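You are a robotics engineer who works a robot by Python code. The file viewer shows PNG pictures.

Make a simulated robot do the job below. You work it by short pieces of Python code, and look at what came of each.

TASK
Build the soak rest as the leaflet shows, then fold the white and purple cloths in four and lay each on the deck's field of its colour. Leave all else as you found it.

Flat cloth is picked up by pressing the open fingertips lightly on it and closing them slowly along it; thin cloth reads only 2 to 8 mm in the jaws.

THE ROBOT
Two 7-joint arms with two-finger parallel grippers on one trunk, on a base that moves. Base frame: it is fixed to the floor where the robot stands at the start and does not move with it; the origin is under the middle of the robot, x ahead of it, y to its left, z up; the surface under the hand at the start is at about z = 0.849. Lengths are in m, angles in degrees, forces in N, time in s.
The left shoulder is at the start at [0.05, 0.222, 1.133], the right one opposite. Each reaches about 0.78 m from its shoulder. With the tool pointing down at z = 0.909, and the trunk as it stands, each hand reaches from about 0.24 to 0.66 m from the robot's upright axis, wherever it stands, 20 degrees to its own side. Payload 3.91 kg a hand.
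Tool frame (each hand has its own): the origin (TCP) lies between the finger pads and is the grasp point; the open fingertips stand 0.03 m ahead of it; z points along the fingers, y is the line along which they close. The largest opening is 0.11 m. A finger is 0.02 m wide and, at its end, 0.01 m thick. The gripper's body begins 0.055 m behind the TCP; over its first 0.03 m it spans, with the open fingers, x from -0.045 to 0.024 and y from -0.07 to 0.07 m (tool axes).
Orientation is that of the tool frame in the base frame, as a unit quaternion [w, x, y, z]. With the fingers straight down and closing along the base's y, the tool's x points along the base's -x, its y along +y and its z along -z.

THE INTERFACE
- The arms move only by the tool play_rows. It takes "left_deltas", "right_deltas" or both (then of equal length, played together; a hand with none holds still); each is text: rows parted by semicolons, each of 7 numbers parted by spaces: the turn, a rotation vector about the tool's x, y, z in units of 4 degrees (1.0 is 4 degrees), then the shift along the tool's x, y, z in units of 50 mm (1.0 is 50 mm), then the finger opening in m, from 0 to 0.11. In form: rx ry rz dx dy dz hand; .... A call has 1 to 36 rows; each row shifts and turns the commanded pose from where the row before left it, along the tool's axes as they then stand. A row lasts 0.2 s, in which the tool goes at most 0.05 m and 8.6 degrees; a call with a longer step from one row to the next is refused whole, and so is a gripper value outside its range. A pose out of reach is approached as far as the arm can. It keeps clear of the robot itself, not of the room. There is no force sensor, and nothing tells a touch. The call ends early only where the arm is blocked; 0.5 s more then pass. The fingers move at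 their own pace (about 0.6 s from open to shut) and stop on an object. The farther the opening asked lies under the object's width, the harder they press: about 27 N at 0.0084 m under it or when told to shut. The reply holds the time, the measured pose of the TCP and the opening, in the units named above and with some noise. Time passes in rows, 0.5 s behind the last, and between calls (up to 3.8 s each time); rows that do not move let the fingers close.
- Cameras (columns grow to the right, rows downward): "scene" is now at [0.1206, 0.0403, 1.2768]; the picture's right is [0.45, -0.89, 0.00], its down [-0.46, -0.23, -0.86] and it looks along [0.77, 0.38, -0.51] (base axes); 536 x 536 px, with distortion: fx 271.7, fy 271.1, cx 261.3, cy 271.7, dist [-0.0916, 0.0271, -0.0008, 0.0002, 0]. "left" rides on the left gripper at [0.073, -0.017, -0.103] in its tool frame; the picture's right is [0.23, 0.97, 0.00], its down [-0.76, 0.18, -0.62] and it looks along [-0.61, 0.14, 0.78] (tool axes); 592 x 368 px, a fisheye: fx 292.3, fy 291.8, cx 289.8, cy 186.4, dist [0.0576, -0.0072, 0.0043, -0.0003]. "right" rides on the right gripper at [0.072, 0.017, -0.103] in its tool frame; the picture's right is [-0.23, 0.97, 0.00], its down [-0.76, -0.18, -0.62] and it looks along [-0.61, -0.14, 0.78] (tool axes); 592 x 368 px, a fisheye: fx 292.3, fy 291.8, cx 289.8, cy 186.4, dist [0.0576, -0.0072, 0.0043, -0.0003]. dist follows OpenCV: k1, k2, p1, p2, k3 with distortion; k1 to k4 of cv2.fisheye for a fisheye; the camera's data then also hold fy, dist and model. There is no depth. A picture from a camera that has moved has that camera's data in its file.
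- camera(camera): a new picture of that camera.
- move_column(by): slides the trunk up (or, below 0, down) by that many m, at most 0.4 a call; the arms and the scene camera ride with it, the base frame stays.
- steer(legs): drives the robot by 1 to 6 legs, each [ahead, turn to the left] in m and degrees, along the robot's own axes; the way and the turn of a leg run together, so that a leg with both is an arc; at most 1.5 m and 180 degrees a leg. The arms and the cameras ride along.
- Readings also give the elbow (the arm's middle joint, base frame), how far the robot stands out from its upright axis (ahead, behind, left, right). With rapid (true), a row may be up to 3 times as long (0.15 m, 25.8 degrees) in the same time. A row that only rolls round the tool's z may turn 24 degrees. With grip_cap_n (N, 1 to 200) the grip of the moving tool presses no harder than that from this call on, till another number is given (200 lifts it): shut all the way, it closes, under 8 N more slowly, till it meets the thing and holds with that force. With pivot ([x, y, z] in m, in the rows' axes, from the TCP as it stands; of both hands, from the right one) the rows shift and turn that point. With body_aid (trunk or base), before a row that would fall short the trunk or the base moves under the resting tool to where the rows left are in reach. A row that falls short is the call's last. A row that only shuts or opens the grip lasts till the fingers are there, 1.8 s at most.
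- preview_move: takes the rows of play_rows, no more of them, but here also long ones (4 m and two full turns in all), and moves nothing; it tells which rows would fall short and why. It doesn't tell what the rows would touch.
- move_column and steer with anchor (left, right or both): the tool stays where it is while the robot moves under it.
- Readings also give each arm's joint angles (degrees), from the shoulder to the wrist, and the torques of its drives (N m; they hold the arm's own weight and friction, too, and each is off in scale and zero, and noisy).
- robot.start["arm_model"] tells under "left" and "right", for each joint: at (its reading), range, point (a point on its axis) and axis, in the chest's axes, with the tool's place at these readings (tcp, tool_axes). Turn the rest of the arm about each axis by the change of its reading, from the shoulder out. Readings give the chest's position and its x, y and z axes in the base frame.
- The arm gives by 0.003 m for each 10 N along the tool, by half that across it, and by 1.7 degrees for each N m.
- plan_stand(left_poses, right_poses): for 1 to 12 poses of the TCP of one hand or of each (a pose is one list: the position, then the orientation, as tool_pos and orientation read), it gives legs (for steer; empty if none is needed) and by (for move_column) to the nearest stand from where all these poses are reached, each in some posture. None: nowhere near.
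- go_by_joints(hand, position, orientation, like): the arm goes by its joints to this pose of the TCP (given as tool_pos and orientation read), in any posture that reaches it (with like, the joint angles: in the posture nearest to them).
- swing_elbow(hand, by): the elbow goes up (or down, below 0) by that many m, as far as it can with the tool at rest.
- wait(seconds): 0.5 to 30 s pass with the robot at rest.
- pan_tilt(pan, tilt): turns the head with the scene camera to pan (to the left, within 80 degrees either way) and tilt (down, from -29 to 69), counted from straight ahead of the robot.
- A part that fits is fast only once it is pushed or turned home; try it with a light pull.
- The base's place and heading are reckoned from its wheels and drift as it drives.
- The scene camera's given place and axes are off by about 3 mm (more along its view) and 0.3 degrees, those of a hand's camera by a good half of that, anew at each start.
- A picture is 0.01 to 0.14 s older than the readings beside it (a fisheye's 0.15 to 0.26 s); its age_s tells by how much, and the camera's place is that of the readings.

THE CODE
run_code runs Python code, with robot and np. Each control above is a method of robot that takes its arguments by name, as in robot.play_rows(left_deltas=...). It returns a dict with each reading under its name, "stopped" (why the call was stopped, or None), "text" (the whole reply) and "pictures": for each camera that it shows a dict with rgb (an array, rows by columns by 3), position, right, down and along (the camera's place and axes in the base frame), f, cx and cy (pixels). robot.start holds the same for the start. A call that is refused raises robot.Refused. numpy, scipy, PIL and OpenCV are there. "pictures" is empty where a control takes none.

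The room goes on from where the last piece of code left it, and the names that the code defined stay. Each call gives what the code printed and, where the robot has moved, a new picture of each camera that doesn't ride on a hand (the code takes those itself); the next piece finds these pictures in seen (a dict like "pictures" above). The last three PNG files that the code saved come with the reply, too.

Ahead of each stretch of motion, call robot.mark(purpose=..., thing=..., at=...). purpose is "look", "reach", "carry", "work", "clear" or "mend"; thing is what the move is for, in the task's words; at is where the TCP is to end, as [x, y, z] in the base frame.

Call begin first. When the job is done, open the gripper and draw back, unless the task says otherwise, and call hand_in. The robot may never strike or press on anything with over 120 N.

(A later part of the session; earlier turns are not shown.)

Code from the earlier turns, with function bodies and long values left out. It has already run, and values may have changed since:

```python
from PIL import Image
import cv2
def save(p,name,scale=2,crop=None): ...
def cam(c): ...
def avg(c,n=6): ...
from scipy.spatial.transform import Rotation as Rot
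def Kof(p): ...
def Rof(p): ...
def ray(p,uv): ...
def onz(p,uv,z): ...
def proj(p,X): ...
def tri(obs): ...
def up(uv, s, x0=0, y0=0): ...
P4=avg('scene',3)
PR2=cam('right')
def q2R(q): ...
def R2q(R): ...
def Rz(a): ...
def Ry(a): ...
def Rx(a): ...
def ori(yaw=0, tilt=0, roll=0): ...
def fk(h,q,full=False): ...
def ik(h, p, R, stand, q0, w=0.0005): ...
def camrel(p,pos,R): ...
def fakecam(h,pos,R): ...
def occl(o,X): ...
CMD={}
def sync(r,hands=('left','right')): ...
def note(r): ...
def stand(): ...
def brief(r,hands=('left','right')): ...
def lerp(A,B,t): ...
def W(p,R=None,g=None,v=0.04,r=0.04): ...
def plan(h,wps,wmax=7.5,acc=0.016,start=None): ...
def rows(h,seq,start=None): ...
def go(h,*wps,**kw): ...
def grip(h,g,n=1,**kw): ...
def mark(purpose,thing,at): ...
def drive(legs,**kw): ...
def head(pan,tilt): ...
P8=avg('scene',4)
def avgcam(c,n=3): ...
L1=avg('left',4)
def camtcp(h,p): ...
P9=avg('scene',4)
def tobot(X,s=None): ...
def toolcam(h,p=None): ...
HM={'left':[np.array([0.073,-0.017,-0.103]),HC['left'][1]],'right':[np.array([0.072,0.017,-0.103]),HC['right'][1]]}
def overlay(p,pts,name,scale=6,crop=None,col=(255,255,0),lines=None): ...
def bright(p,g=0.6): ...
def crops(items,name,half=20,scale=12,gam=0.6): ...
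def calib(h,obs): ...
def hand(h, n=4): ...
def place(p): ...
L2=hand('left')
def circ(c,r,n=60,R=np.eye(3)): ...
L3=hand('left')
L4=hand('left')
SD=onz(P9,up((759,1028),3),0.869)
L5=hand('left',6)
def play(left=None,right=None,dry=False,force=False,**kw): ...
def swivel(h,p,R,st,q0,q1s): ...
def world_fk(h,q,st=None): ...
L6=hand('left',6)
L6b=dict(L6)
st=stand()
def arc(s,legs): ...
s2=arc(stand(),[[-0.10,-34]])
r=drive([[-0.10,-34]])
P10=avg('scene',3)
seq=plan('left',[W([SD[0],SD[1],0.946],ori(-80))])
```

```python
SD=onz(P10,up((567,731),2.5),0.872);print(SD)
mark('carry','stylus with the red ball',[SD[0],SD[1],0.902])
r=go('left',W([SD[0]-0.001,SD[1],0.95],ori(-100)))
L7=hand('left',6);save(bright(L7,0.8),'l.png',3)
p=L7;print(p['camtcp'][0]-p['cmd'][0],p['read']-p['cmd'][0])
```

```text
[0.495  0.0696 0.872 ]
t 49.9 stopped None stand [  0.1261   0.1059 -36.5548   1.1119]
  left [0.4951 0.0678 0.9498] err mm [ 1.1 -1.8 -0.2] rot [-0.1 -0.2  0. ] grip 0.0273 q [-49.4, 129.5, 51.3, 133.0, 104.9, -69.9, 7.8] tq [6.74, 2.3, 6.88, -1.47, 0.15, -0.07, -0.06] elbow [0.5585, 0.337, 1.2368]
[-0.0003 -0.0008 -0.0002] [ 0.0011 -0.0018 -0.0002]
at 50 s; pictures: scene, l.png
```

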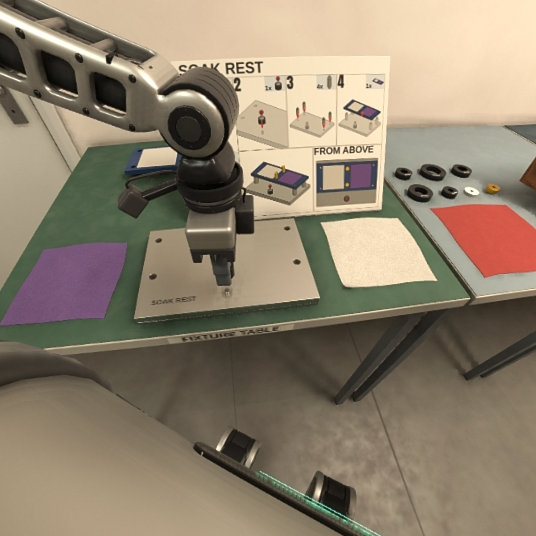

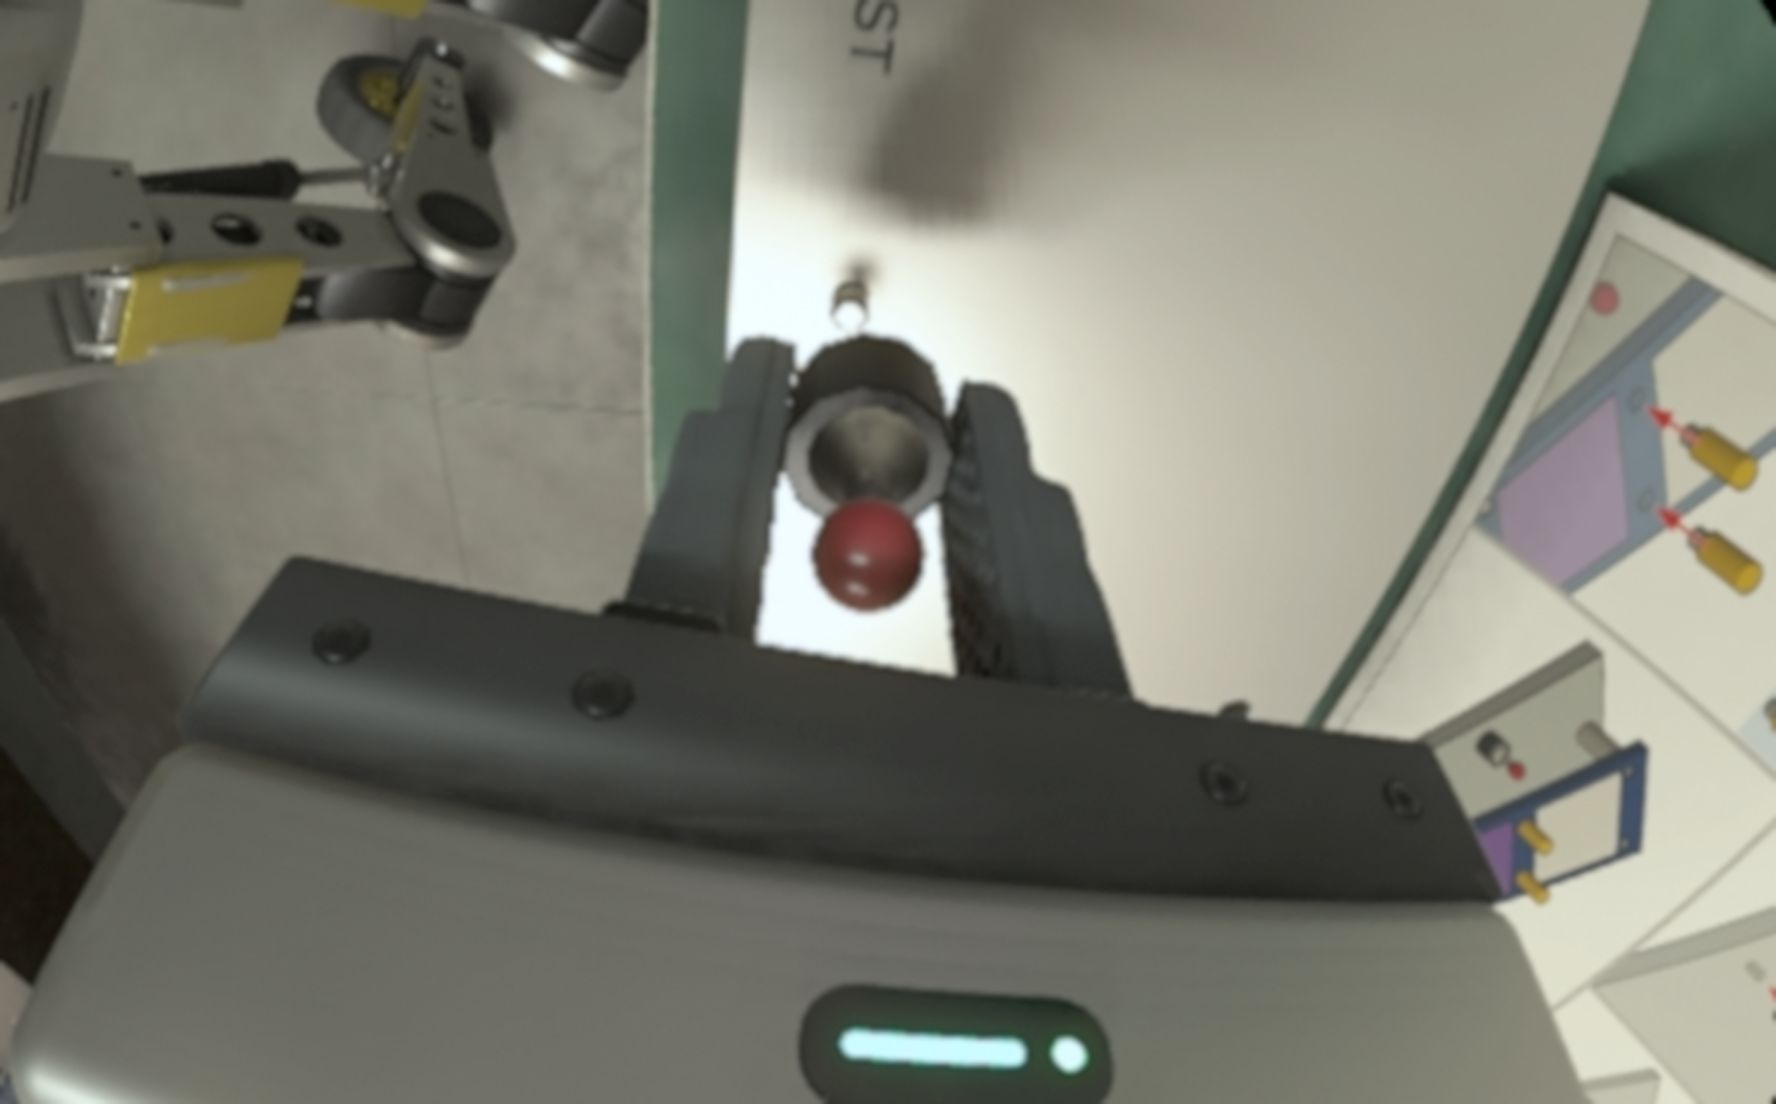

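```python
tc=toolcam('left',L7)
# ball: direction + size
def ballfit(p,uv,rad=22):
    im=p['rgb'].astype(float);u,v=int(uv[0]),int(uv[1]);sub=im[v-30:v+30,u-30:u+30]
    m=(sub[...,0]-sub[...,1])>0.25*sub[...,0];ys,xs=np.nonzero(m)
    return xs.mean()+u-30,ys.mean()+v-30,np.sqrt(m.sum()/np.pi)
print(ballfit(L7,(289,185)),ballfit(L4,(289,185)),ballfit(L3,(291,186)),ballfit(L2,(271,103)))
ob=[(L2,ballfit(L2,(271,103))[:2]),(L3,ballfit(L3,(291,186))[:2])];X,e=tri(ob);print('ball',X,e,X-L3['cmd'][0])
zb=L3['cmd'][0][2]-X[2]
print('ball in tool',onz(tc,ballfit(L7,(289,185))[:2],zb))
kc=np.array([0.0005,0.0])
st_top=onz(L7,up((849,315),3),0.881);print(st_top)
overlay(bright(L7,0.8),[],'z.png',13,(250,80,330,185),lines=[proj(tc,circ([kc[0],kc[1],z],0.0138)) for z in(0.033,0.013)]+[proj(L7,circ([st_top[0],st_top[1],z],0.004)) for z in(0.869,0.881)])
```

```text
(np.float64(289.0313807531381), np.float64(183.51046025104603), np.float64(17.44431859350499)) (np.float64(288.9707547169811), np.float64(183.96037735849058), np.float64(18.36868202552426)) (np.float64(290.6453433678269), np.float64(185.10912511759173), np.float64(18.39465707789546)) (np.float64(270.7755511022044), np.float64(102.88376753507015), np.float64(12.603040633343667))
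ball [0.7744 0.4172 0.8934] [array([ 0.8, -0.2]), array([-1.2,  0.3])] [0.0002 0.0004 0.0114]
ball in tool [ 0.0013 -0.     -0.0114]
[0.4902 0.0712 0.881 ]
at 50 s; pictures: z.png
```

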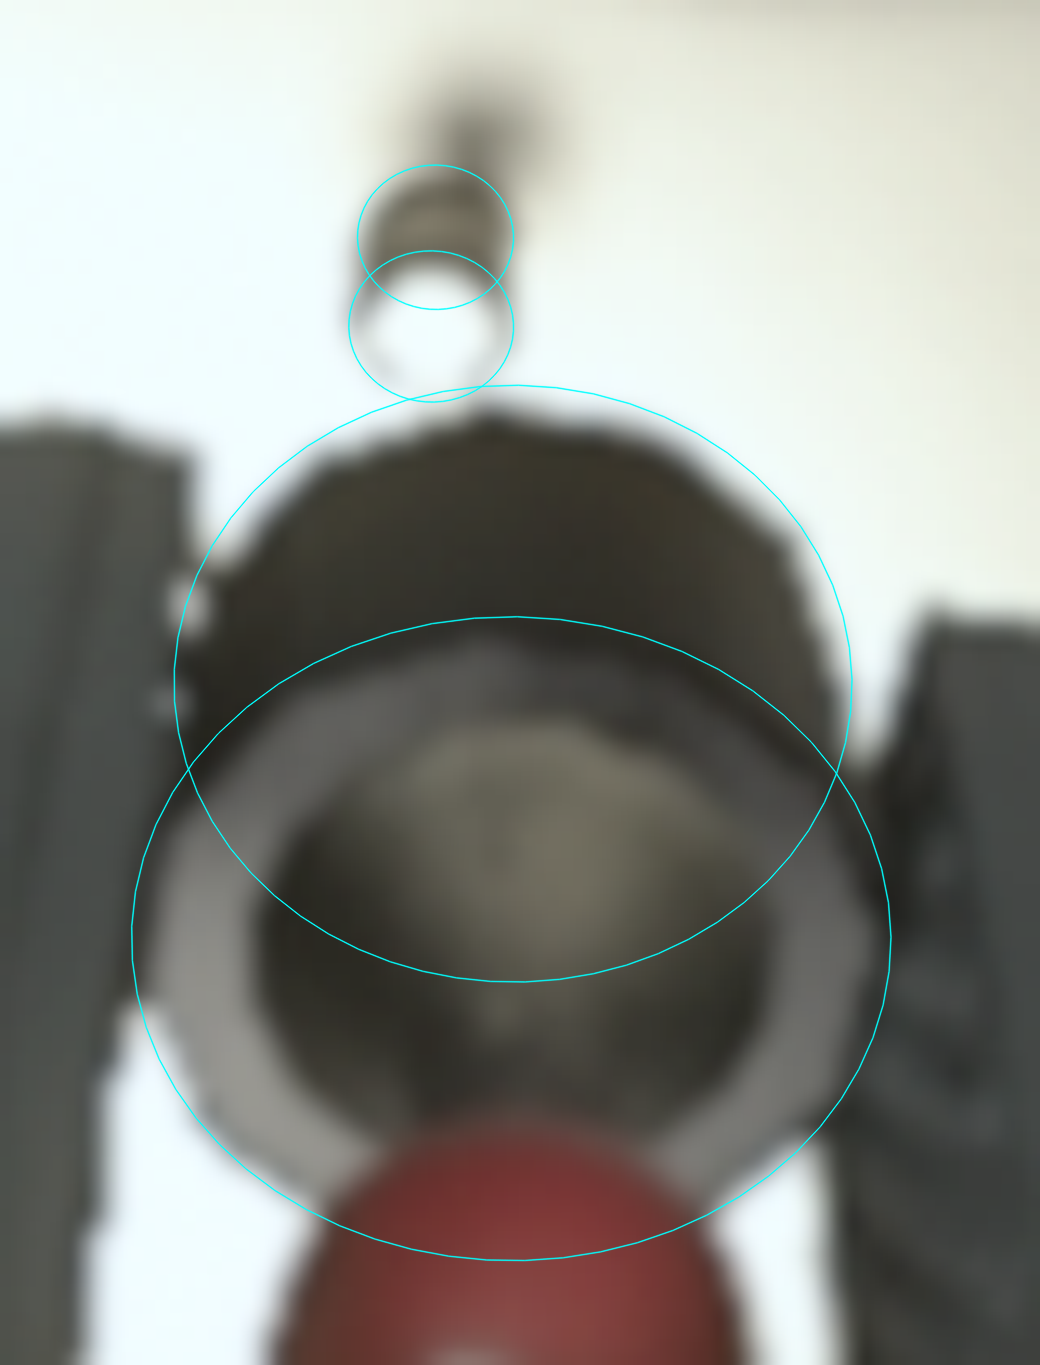

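```python
T=np.array([0.4902,0.0710])
mark('carry','stylus with the red ball',[T[0],T[1],0.902])
r=go('left',W([T[0],T[1],0.925],v=0.02,r=0.008),W([T[0],T[1],0.9035],v=0.006))
L8=hand('left',4);p=L8;print(p['camtcp'][0]-p['cmd'][0],p['read']-p['cmd'][0],ballfit(L8,(289,185)))
save(bright(L8,0.8),'l.png',4,(150,40,450,240))
```

```text
t 51.4 stopped None stand [  0.1249   0.1054 -36.5502   1.1212]
  left [0.4906 0.0707 0.9087] err mm [ 0.4 -0.3  5.2] rot [-0.3 -0.2  0. ] grip 0.0273 q [-53.5, 133.2, 43.6, 133.9, 96.2, -60.8, 12.0] tq [4.1, 1.6, 1.54, 0.09, -0.45, 0.18, -0.03] elbow [0.5673, 0.3117, 1.2382]
[ 0.0002 -0.0002  0.0067] [ 0.0004 -0.0003  0.0052] (np.float64(289.0870511425463), np.float64(183.9923830250272), np.float64(17.10341443697438))
at 51 s; pictures: scene, l.png
```

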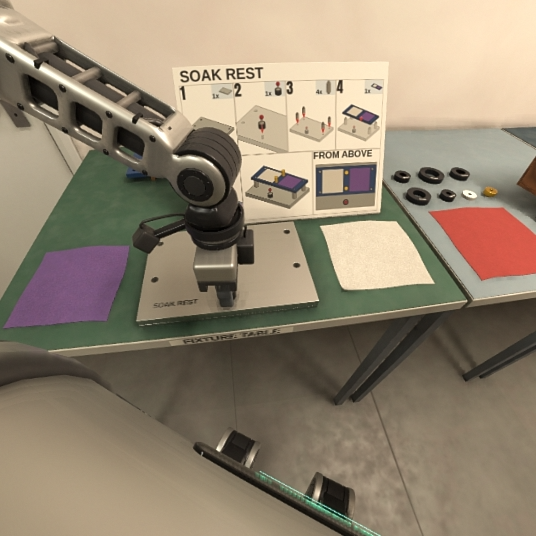

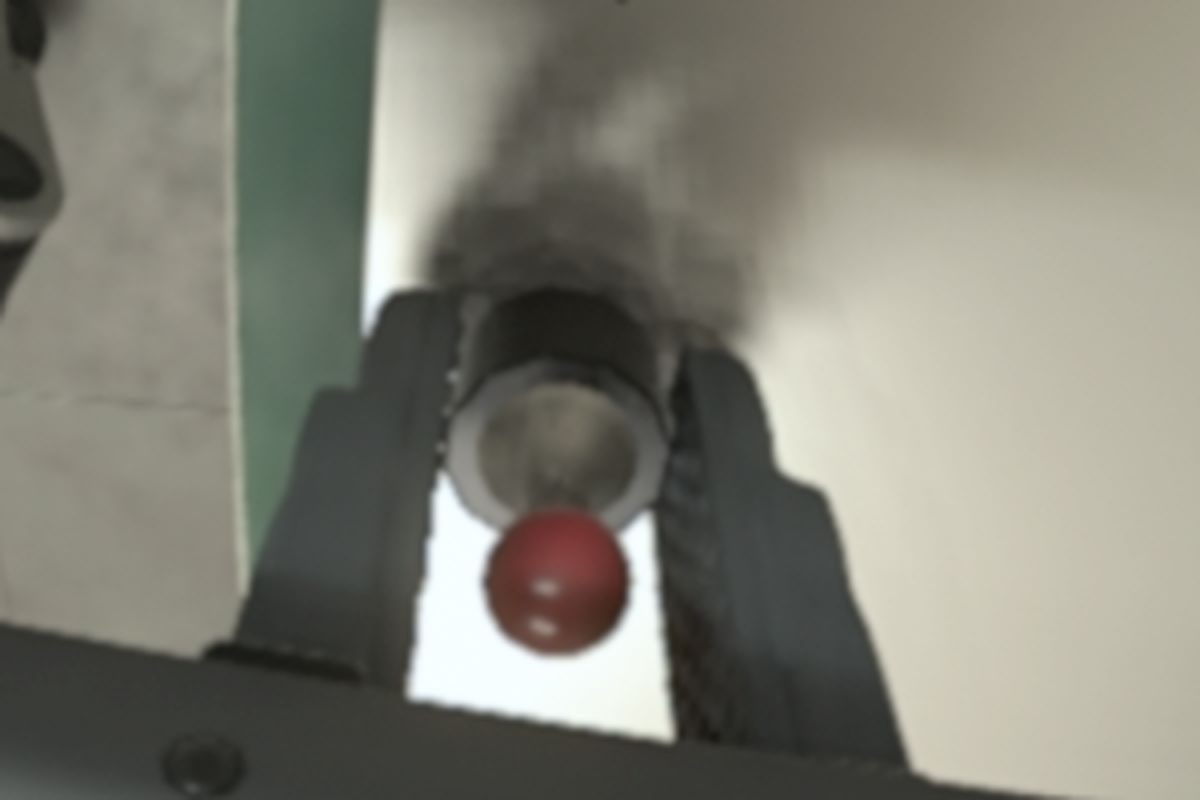

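```python
def jac(h,q,st=None):
    st=st or stand();p0,R0,_=world_fk(h,q,st);J=np.zeros((6,7))
    for i in range(7):
        d=np.array(q,float);d[i]+=0.01;p,R,_=world_fk(h,d,st)
        J[:3,i]=(p-p0)/np.radians(0.01);J[3:,i]=Rot.from_matrix(R@R0.T).as_rotvec()/np.radians(0.01)
    return J
def force(h,r,r0):
    J=jac(h,r[h+'_joint angles'])[:3];dt=np.array(r[h+'_joint torques'])-np.array(r0[h+'_joint torques'])
    return np.linalg.lstsq(J.T,dt,rcond=None)[0]
r0={'left_joint torques':[6.74,2.3,6.88,-1.47,0.15,-0.07,-0.06]}
print(force('left',r,r0))
mark('work','stylus with the red ball',[T[0],T[1],0.902])
r=go('left',W([T[0],T[1],0.8975],v=0.003))
print(force('left',r,r0))
L8=hand('left',4);p=L8;print(p['camtcp'][0]-p['cmd'][0],p['read']-p['cmd'][0],ballfit(L8,(289,185)))
save(bright(L8,0.8),'l.png',4,(150,40,450,240))
```

```text
[  1.6696   6.4263 -11.6856]
t 52.4 stopped None stand [  0.1246   0.1054 -36.5548   1.121 ]
  left [0.4913 0.0707 0.9063] err mm [ 1.1 -0.3  8.8] rot [-0.4 -0.3 -0.1] grip 0.0275 q [-54.0, 133.5, 43.3, 133.8, 95.3, -60.2, 12.5] tq [2.94, 2.5, 0.72, -0.13, -0.45, 0.34, 0.07] elbow [0.5677, 0.3117, 1.2349]
[  1.6522   4.5416 -17.3338]
[-0.0004 -0.0017  0.0089] [ 0.0011 -0.0003  0.0088] (np.float64(289.71252566735114), np.float64(187.65811088295686), np.float64(17.607777518557306))
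at 52 s; pictures: scene, l.png
```

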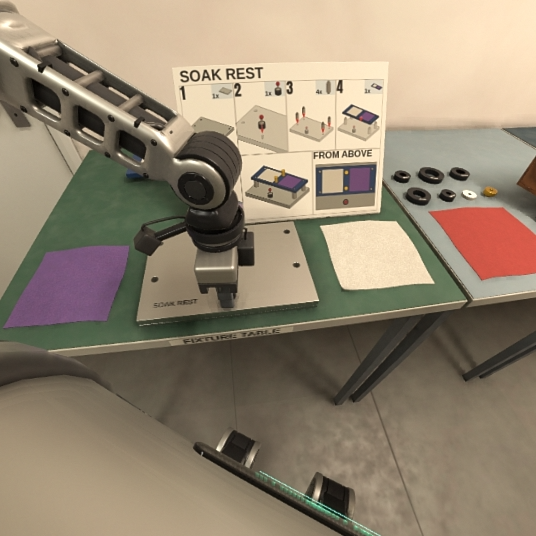

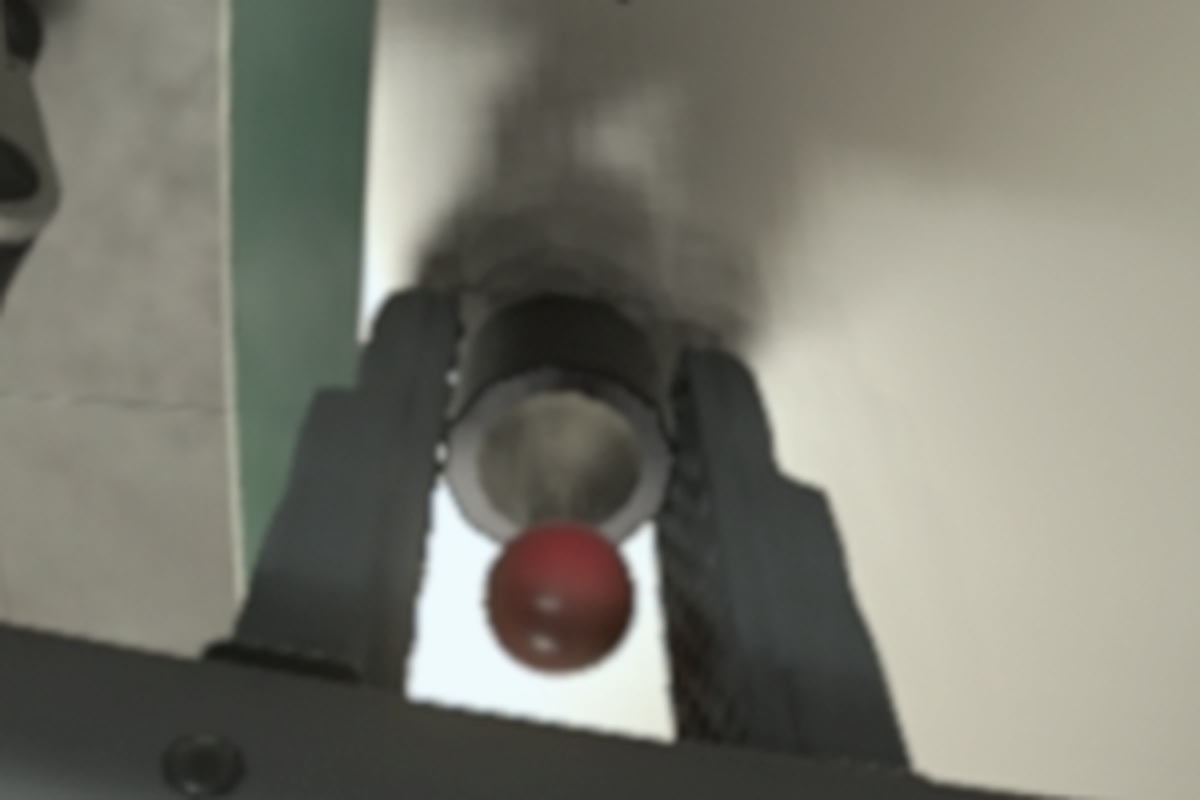

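```python
r=go('left',W([T[0],T[1],0.9055],v=0.005))
def blob(p,uv,rad=12,dark=True,frac=0.5):
    im=p['rgb'].astype(float).mean(2);u,v=int(round(uv[0])),int(round(uv[1]))
    y0,x0=max(v-rad,0),max(u-rad,0);sub=im[y0:v+rad+1,x0:u+rad+1]
    ring=np.r_[sub[0],sub[-1],sub[:,0],sub[:,-1]];bg=np.median(ring)
    big=cv2.resize(sub,None,fx=6,fy=6,interpolation=cv2.INTER_CUBIC)
    lo=np.percentile(big,2);m=(big<bg-(bg-lo)*frac).astype(np.uint8)
    n,lab=cv2.connectedComponents(m);k=lab[int((v-y0+.5)*6),int((u-x0+.5)*6)]
    if k==0:k=1+np.argmax(np.bincount(lab.ravel())[1:])
    cs,_=cv2.findContours((lab==k).astype(np.uint8),cv2.RETR_EXTERNAL,cv2.CHAIN_APPROX_NONE)
    (cx,cy),(a,b),ang=cv2.fitEllipse(cv2.convexHull(max(cs,key=len)))
    return np.array([(cx+.5)/6-.5+x0,(cy+.5)/6-.5+y0]),(a/6,b/6)
def asraw(p,mode='cam'):
    q=dict(p);h=p.get('h','left');raw=dict(p);raw.update(p.get('raw',{}));ct,cR=camtcp(h,raw)
    if mode=='read':ct=p['read']
    q['position']=ct+cR@HM[h][0];q['right'],q['down'],q['along']=(cR@HM[h][1]).T;return q
oFL=[(L1,blob(L1,up((294,62),3),9)[0]),(L5,blob(L5,up((954,130),3),16)[0]),(L6,blob(L6,up((1232,181),3),16)[0]),(L2,blob(L2,up((38,541),3),8)[0])]
oBL=[(L1,blob(L1,up((488,130),3),9)[0]),(L5,blob(L5,up((1231,351),3),14)[0]),(L6,blob(L6,up((1446,408),3),14)[0])]
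for o in (oFL,oBL):
    print(tri([(asraw(p),u) for p,u in o]))
    print(tri([(asraw(p),u) for p,u in o[1:3]]),tri([(asraw(p,'read'),u) for p,u in o[1:3]]))
oC=[(L2,up((341,516),3)),(L5,up((1440,191),3)),(L6,up((1639,257),3))]
print('cloth corner',tri([(asraw(p),u) for p,u in oC]))
crops([(L5,up((503,430),3)),(L1,up((204,191),3)),(PR2,up((589,128),2)),(L7,up((850,305),3))],'z.png',14,16,1.0)
```

```text
t 53.1 stopped None stand [  0.126    0.1051 -36.5548   1.1214]
  left [0.4913 0.0707 0.9063] err mm [ 1.1 -0.3  0.8] rot [-0.3 -0.2 -0.1] grip 0.0271 q [-53.8, 133.6, 43.3, 134.0, 95.5, -60.2, 12.6] tq [7.16, 1.39, 6.58, -0.6, 0.12, -0.12, 0.07] elbow [0.5678, 0.3118, 1.2349]
(array([0.553 , 0.1904, 0.8698]), [array([0.1, 0.3]), array([ 0.5, -0.2]), array([-0.5,  0.3]), array([-0.1, -0.5])])
(array([0.5524, 0.1906, 0.8715]), [array([ 0.1, -0.4]), array([-0.2,  0.4])]) (array([0.5521, 0.1917, 0.8727]), [array([-0.3,  0.8]), array([ 0.3, -0.8])])
(array([0.6425, 0.1842, 0.8695]), [array([0. , 0.1]), array([ 0.3, -0.3]), array([-0.3,  0.1])])
(array([0.6418, 0.1843, 0.8704]), [array([ 0.1, -0.3]), array([-0.1,  0.3])]) (array([0.6401, 0.1855, 0.8722]), [array([-0.3,  0.7]), array([ 0.4, -0.7])])
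cloth corner (array([0.6744, 0.2548, 0.8492]), [array([-0.1, -0.2]), array([0.7, 0. ]), array([-0.6,  0.2])])
at 53 s; pictures: scene, z.png
```

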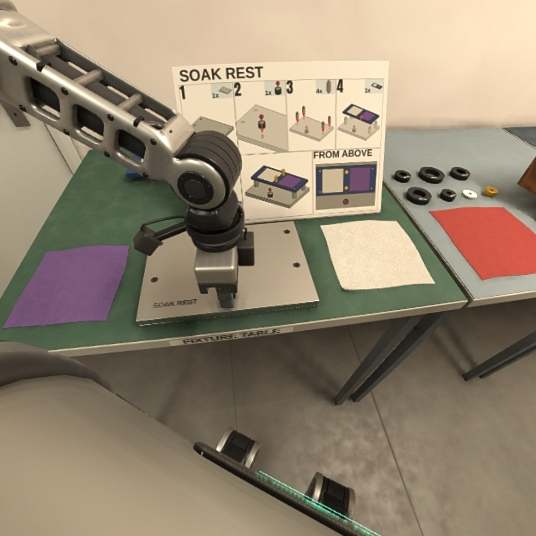

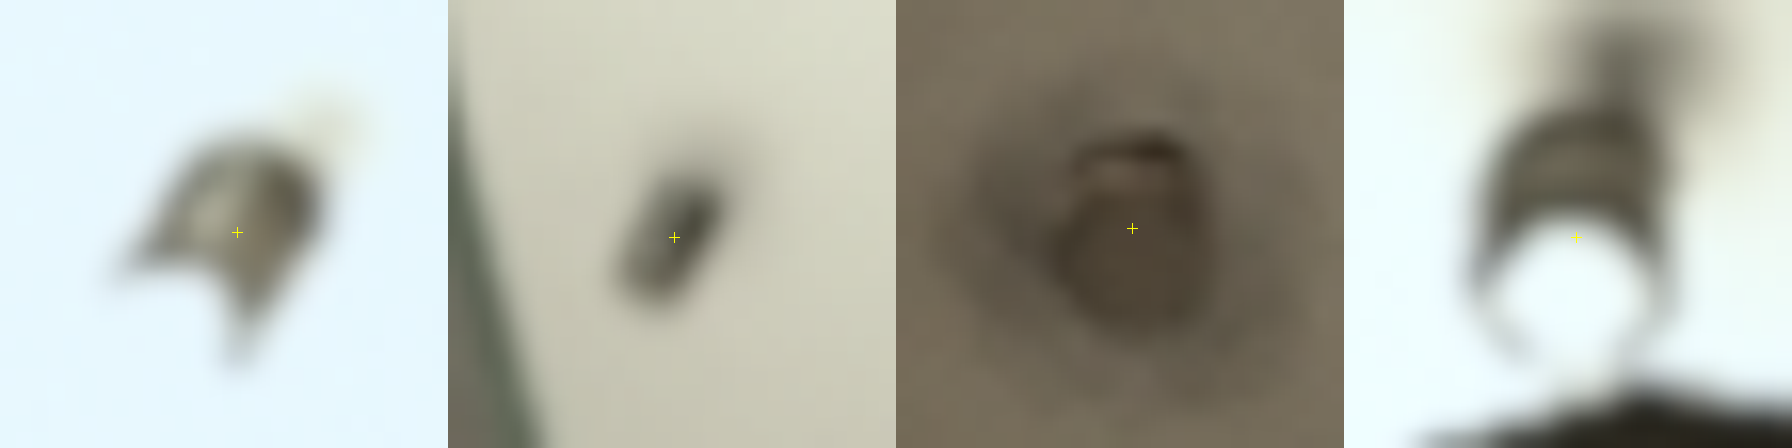

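```python
L9=hand('left',4)
r=grip('left',0.034)
L10=hand('left',4)
print(ballfit(L9,(289,187)),ballfit(L10,(289,187)))
Image.fromarray(np.hstack([bright(p)['rgb'][60:230,210:370] for p in (L9,L10)])).resize((1600,850),Image.BICUBIC).save('l.png')
P11=avg('scene',4);save(P11,'s.png',10,(180,240,280,320))
```

```text
t 53.7 stopped None stand [  0.1259   0.105  -36.5548   1.1218]
  left [0.4909 0.0706 0.9062] err mm [ 0.7 -0.4  0.7] rot [-0.3 -0.2  0. ] grip 0.034 q [-53.6, 133.5, 43.4, 134.0, 95.6, -60.3, 12.6] tq [6.43, 2.18, 5.9, -0.77, 0.14, -0.02, -0.07] elbow [0.5647, 0.3121, 1.235]
(np.float64(289.7326530612245), np.float64(188.57244897959183), np.float64(17.66192765414112)) (np.float64(289.7113402061856), np.float64(186.69896907216494), np.float64(17.5715847207438))
at 54 s; pictures: scene, l.png, s.png
```

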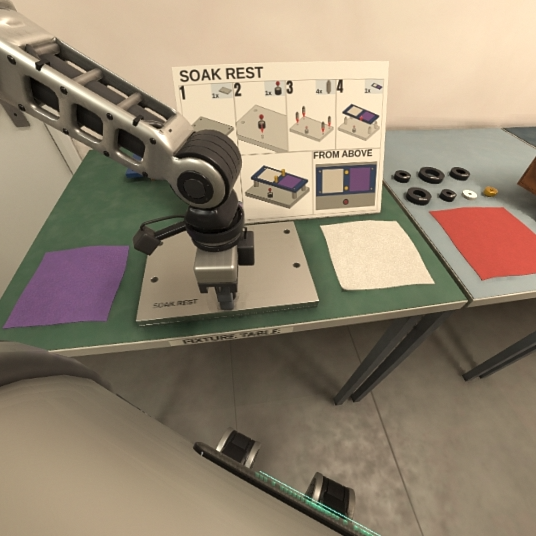

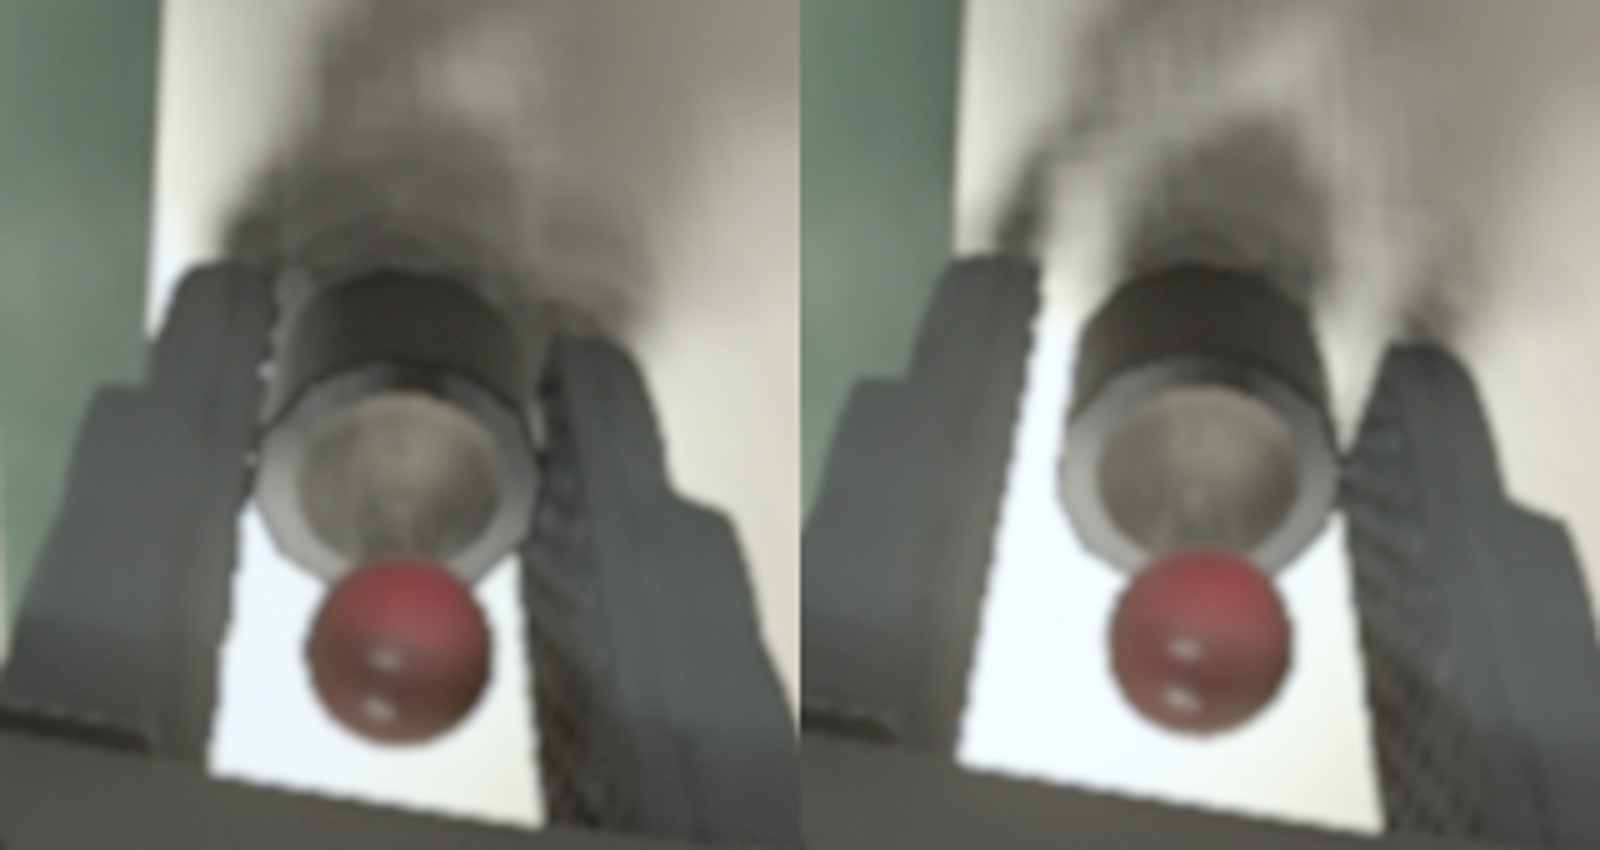

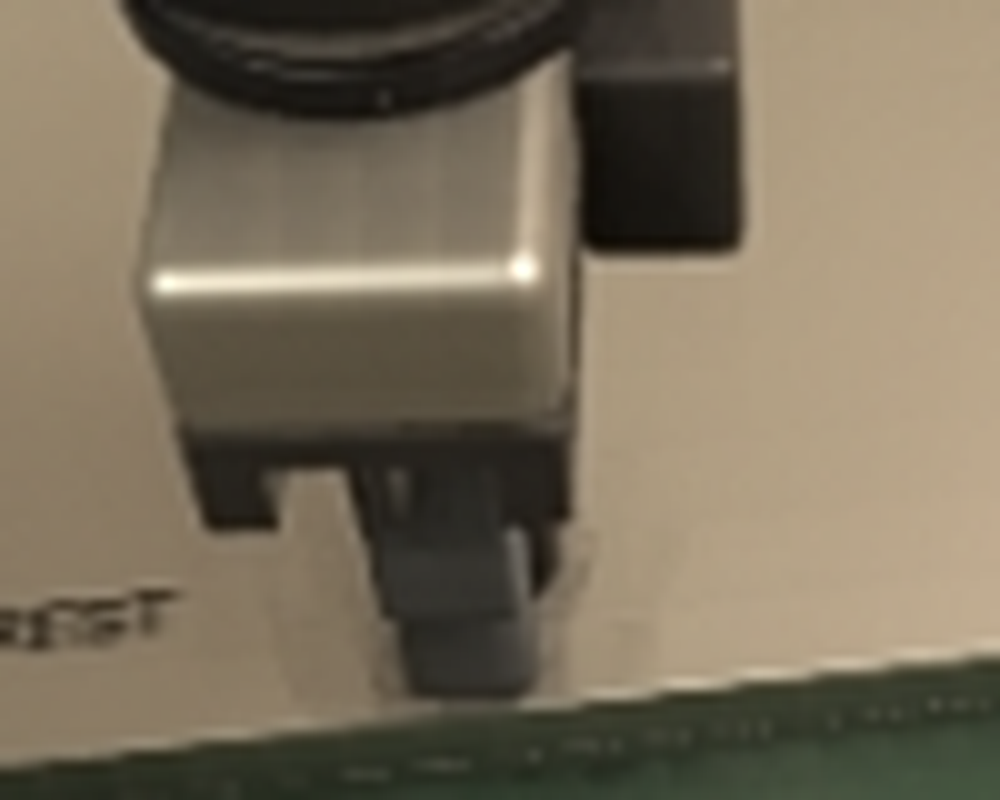

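```python
T2=T+np.array([0.0001,0.0005])
mark('work','stylus with the red ball',[T2[0],T2[1],0.9195])
r=go('left',W([T2[0],T2[1],0.932],None,0.034,v=0.02,r=0.0),W([T2[0],T2[1],0.934],None,0.019,v=0.001))
r0=r
L11=hand('left',3)
r=go('left',W([T2[0],T2[1],0.9135],v=0.005))
print(force('left',r,r0))
L12=hand('left',3)
print(ballfit(L11,(285,155)),ballfit(L12,(285,160)))
Image.fromarray(np.hstack([bright(p)['rgb'][60:230,210:370] for p in (L11,L12)])).resize((1600,850),Image.BICUBIC).save('l.png')
```

```text
t 55.3 stopped None stand [  0.1253   0.1057 -36.5548   1.1292]
  left [0.4902 0.0719 0.9351] err mm [-0.1  0.4  1.1] rot [-0.3 -0.2  0. ] grip 0.0187 q [-50.3, 132.4, 44.6, 134.3, 99.8, -62.7, 10.4] tq [6.35, 1.56, 5.92, -1.16, 0.08, -0.02, -0.05] elbow [0.5595, 0.3209, 1.2522]
t 56.5 stopped None stand [  0.1237   0.1065 -36.5502   1.1291]
  left [0.4894 0.0708 0.9271] err mm [-0.9 -0.7 13.6] rot [-0.4 -0.5 -0.1] grip 0.0195 q [-51.5, 133.0, 43.8, 134.1, 98.1, -61.4, 11.2] tq [0.05, 2.52, -2.89, 0.55, -0.33, 0.74, -0.06] elbow [0.563, 0.3185, 1.2501]
!!! OFF time_s: 56.5
left_tool_pos: [0.4894, 0.0708, 0.9271]
left_orientation: [0.005, 0.766, 0.642, 0.001]
left_grip_width: 0.0195
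left_joint angles: [-51.5, 133.0, 43.8, 134.1, 98.1, -61.4, 11.2]
left_joint torques: [0.05, 2.52, -2.89, 0.55, -0.33, 0.74, -0.06]
left_elbow: [0.563, 0.3185, 1.2501]
right_tool_pos: [0.2255, -0.3946, 1.0049]
right_orientation: [0.001, 0.315, 0.949, 0.0]
right_grip_width: 0.1099
right_joint angles: [85.9, 74.4, -72.5, 113.2, -85.6, 102.9, -140.8]
right_joint torques: [6.37, 0.91, 4.07, -0.19, 0.02, -0.15, 0.04]
right_elbow: [-0.0532, -0.3893, 1.1294]
left joints allow a turn about the tool's z of: [180.0, -160.0]
trunk travel left (down, up): [-0.371, 0.112]
robot x, y, heading: [0.125, 0.1051, -36.4]
stands out: [0.425, 0.293, 0.501, 0.569]
chest position: [0.1237, 0.1065, 1.1291]
chest axes: [[0.8033, -0.5955, 0.002], [0.5955, 0.8033, 0.0007], [-0.002, 0.0006, 1.0]]
head pan, tilt: [25.0, 50.0]
[  2.2965   3.6244 -29.1311]
(np.float64(289.82632293080053), np.float64(153.72727272727272), np.float64(15.316474337048122)) (np.float64(289.9669631512071), np.float64(159.98348157560355), np.float64(15.827503922812443))
at 57 s; pictures: scene, l.png
```

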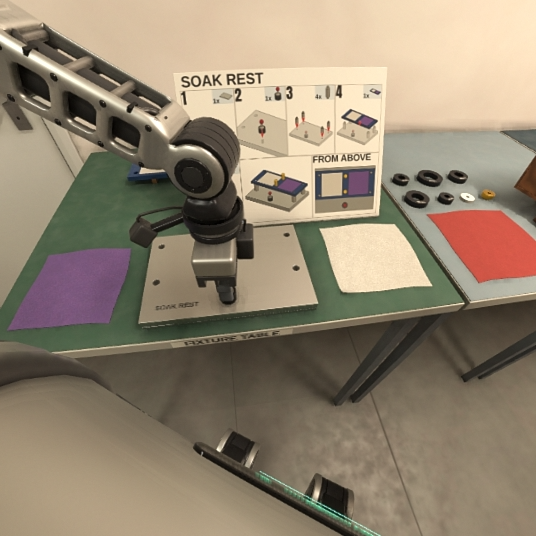

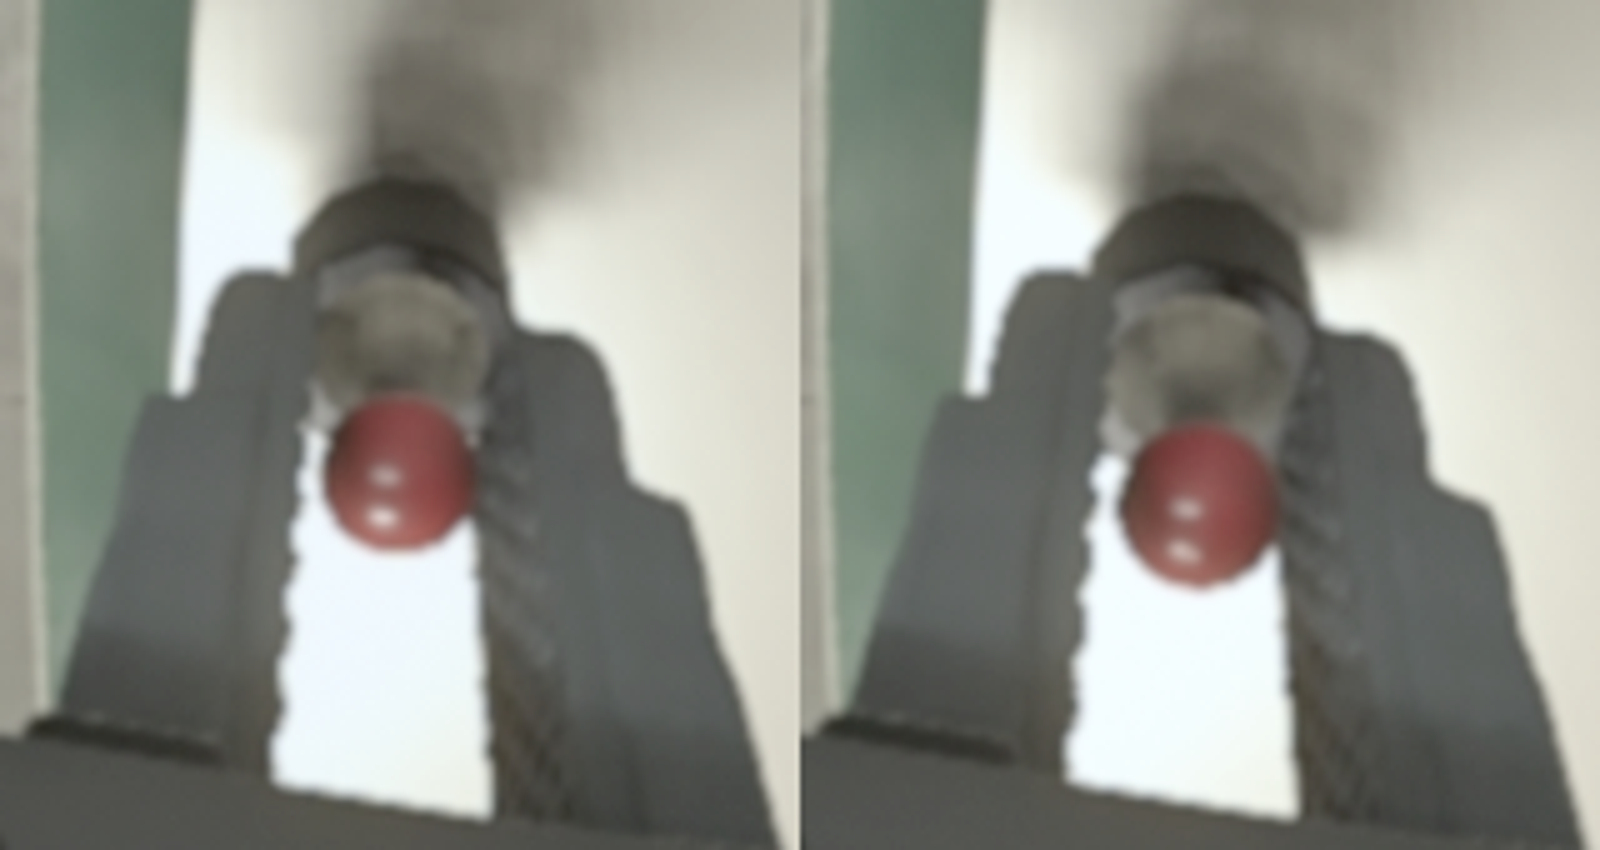

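```python
r=go('left',W([T2[0],T2[1],0.931],None,0.022,v=0.008))
L13=hand('left',4)
print(tri([(L10,(289.71,186.70)),(L11,(289.83,153.73))]),ballfit(L13,(285,157)))
def panel(items,name,H=600):
    ims=[]
    for p,c,g in items:
        im=p['rgb'][c[1]:c[3],c[0]:c[2]];im=(255*(im/255.)**g).astype(np.uint8)
        ims.append(np.array(Image.fromarray(im).resize((int(im.shape[1]*H/im.shape[0]),H),Image.LANCZOS)))
    Image.fromarray(np.hstack(ims)).save(name)
panel([(PR2,(0,265,60,345),0.7),(PR2,(0,135,125,245),0.7),(L7,(470,205,560,305),1)],'z.png',700)
panel([(L2,(245,58,305,122),0.5),(L3,(255,105,328,210),0.5),(P8,(172,232,202,262),0.6)],'z2.png',700)
panel([(P8,(299,398,323,422),1),(P9,(241,329,265,353),1),(P10,(215,280,239,304),1),(P4,(278,120,302,144),1)],'z3.png',450)
```

```text
t 57.8 stopped None stand [  0.1256   0.1048 -36.5548   1.1288]
  left [0.491  0.0727 0.9316] err mm [0.7 1.2 0.6] rot [-0.2  0.   0. ] grip 0.0217 q [-50.3, 132.6, 43.9, 134.3, 99.6, -62.1, 10.4] tq [6.61, 1.9, 6.05, -0.81, 0.13, -0.05, -0.05] elbow [0.5638, 0.3218, 1.253]
(array([0.4914, 0.0626, 0.9068]), [array([ 0.3, -0. ]), array([-0.3,  0. ])]) (np.float64(288.50200267022694), np.float64(156.78771695594125), np.float64(15.440663999700893))
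at 58 s; pictures: scene, z.png, z2.png, z3.png
```

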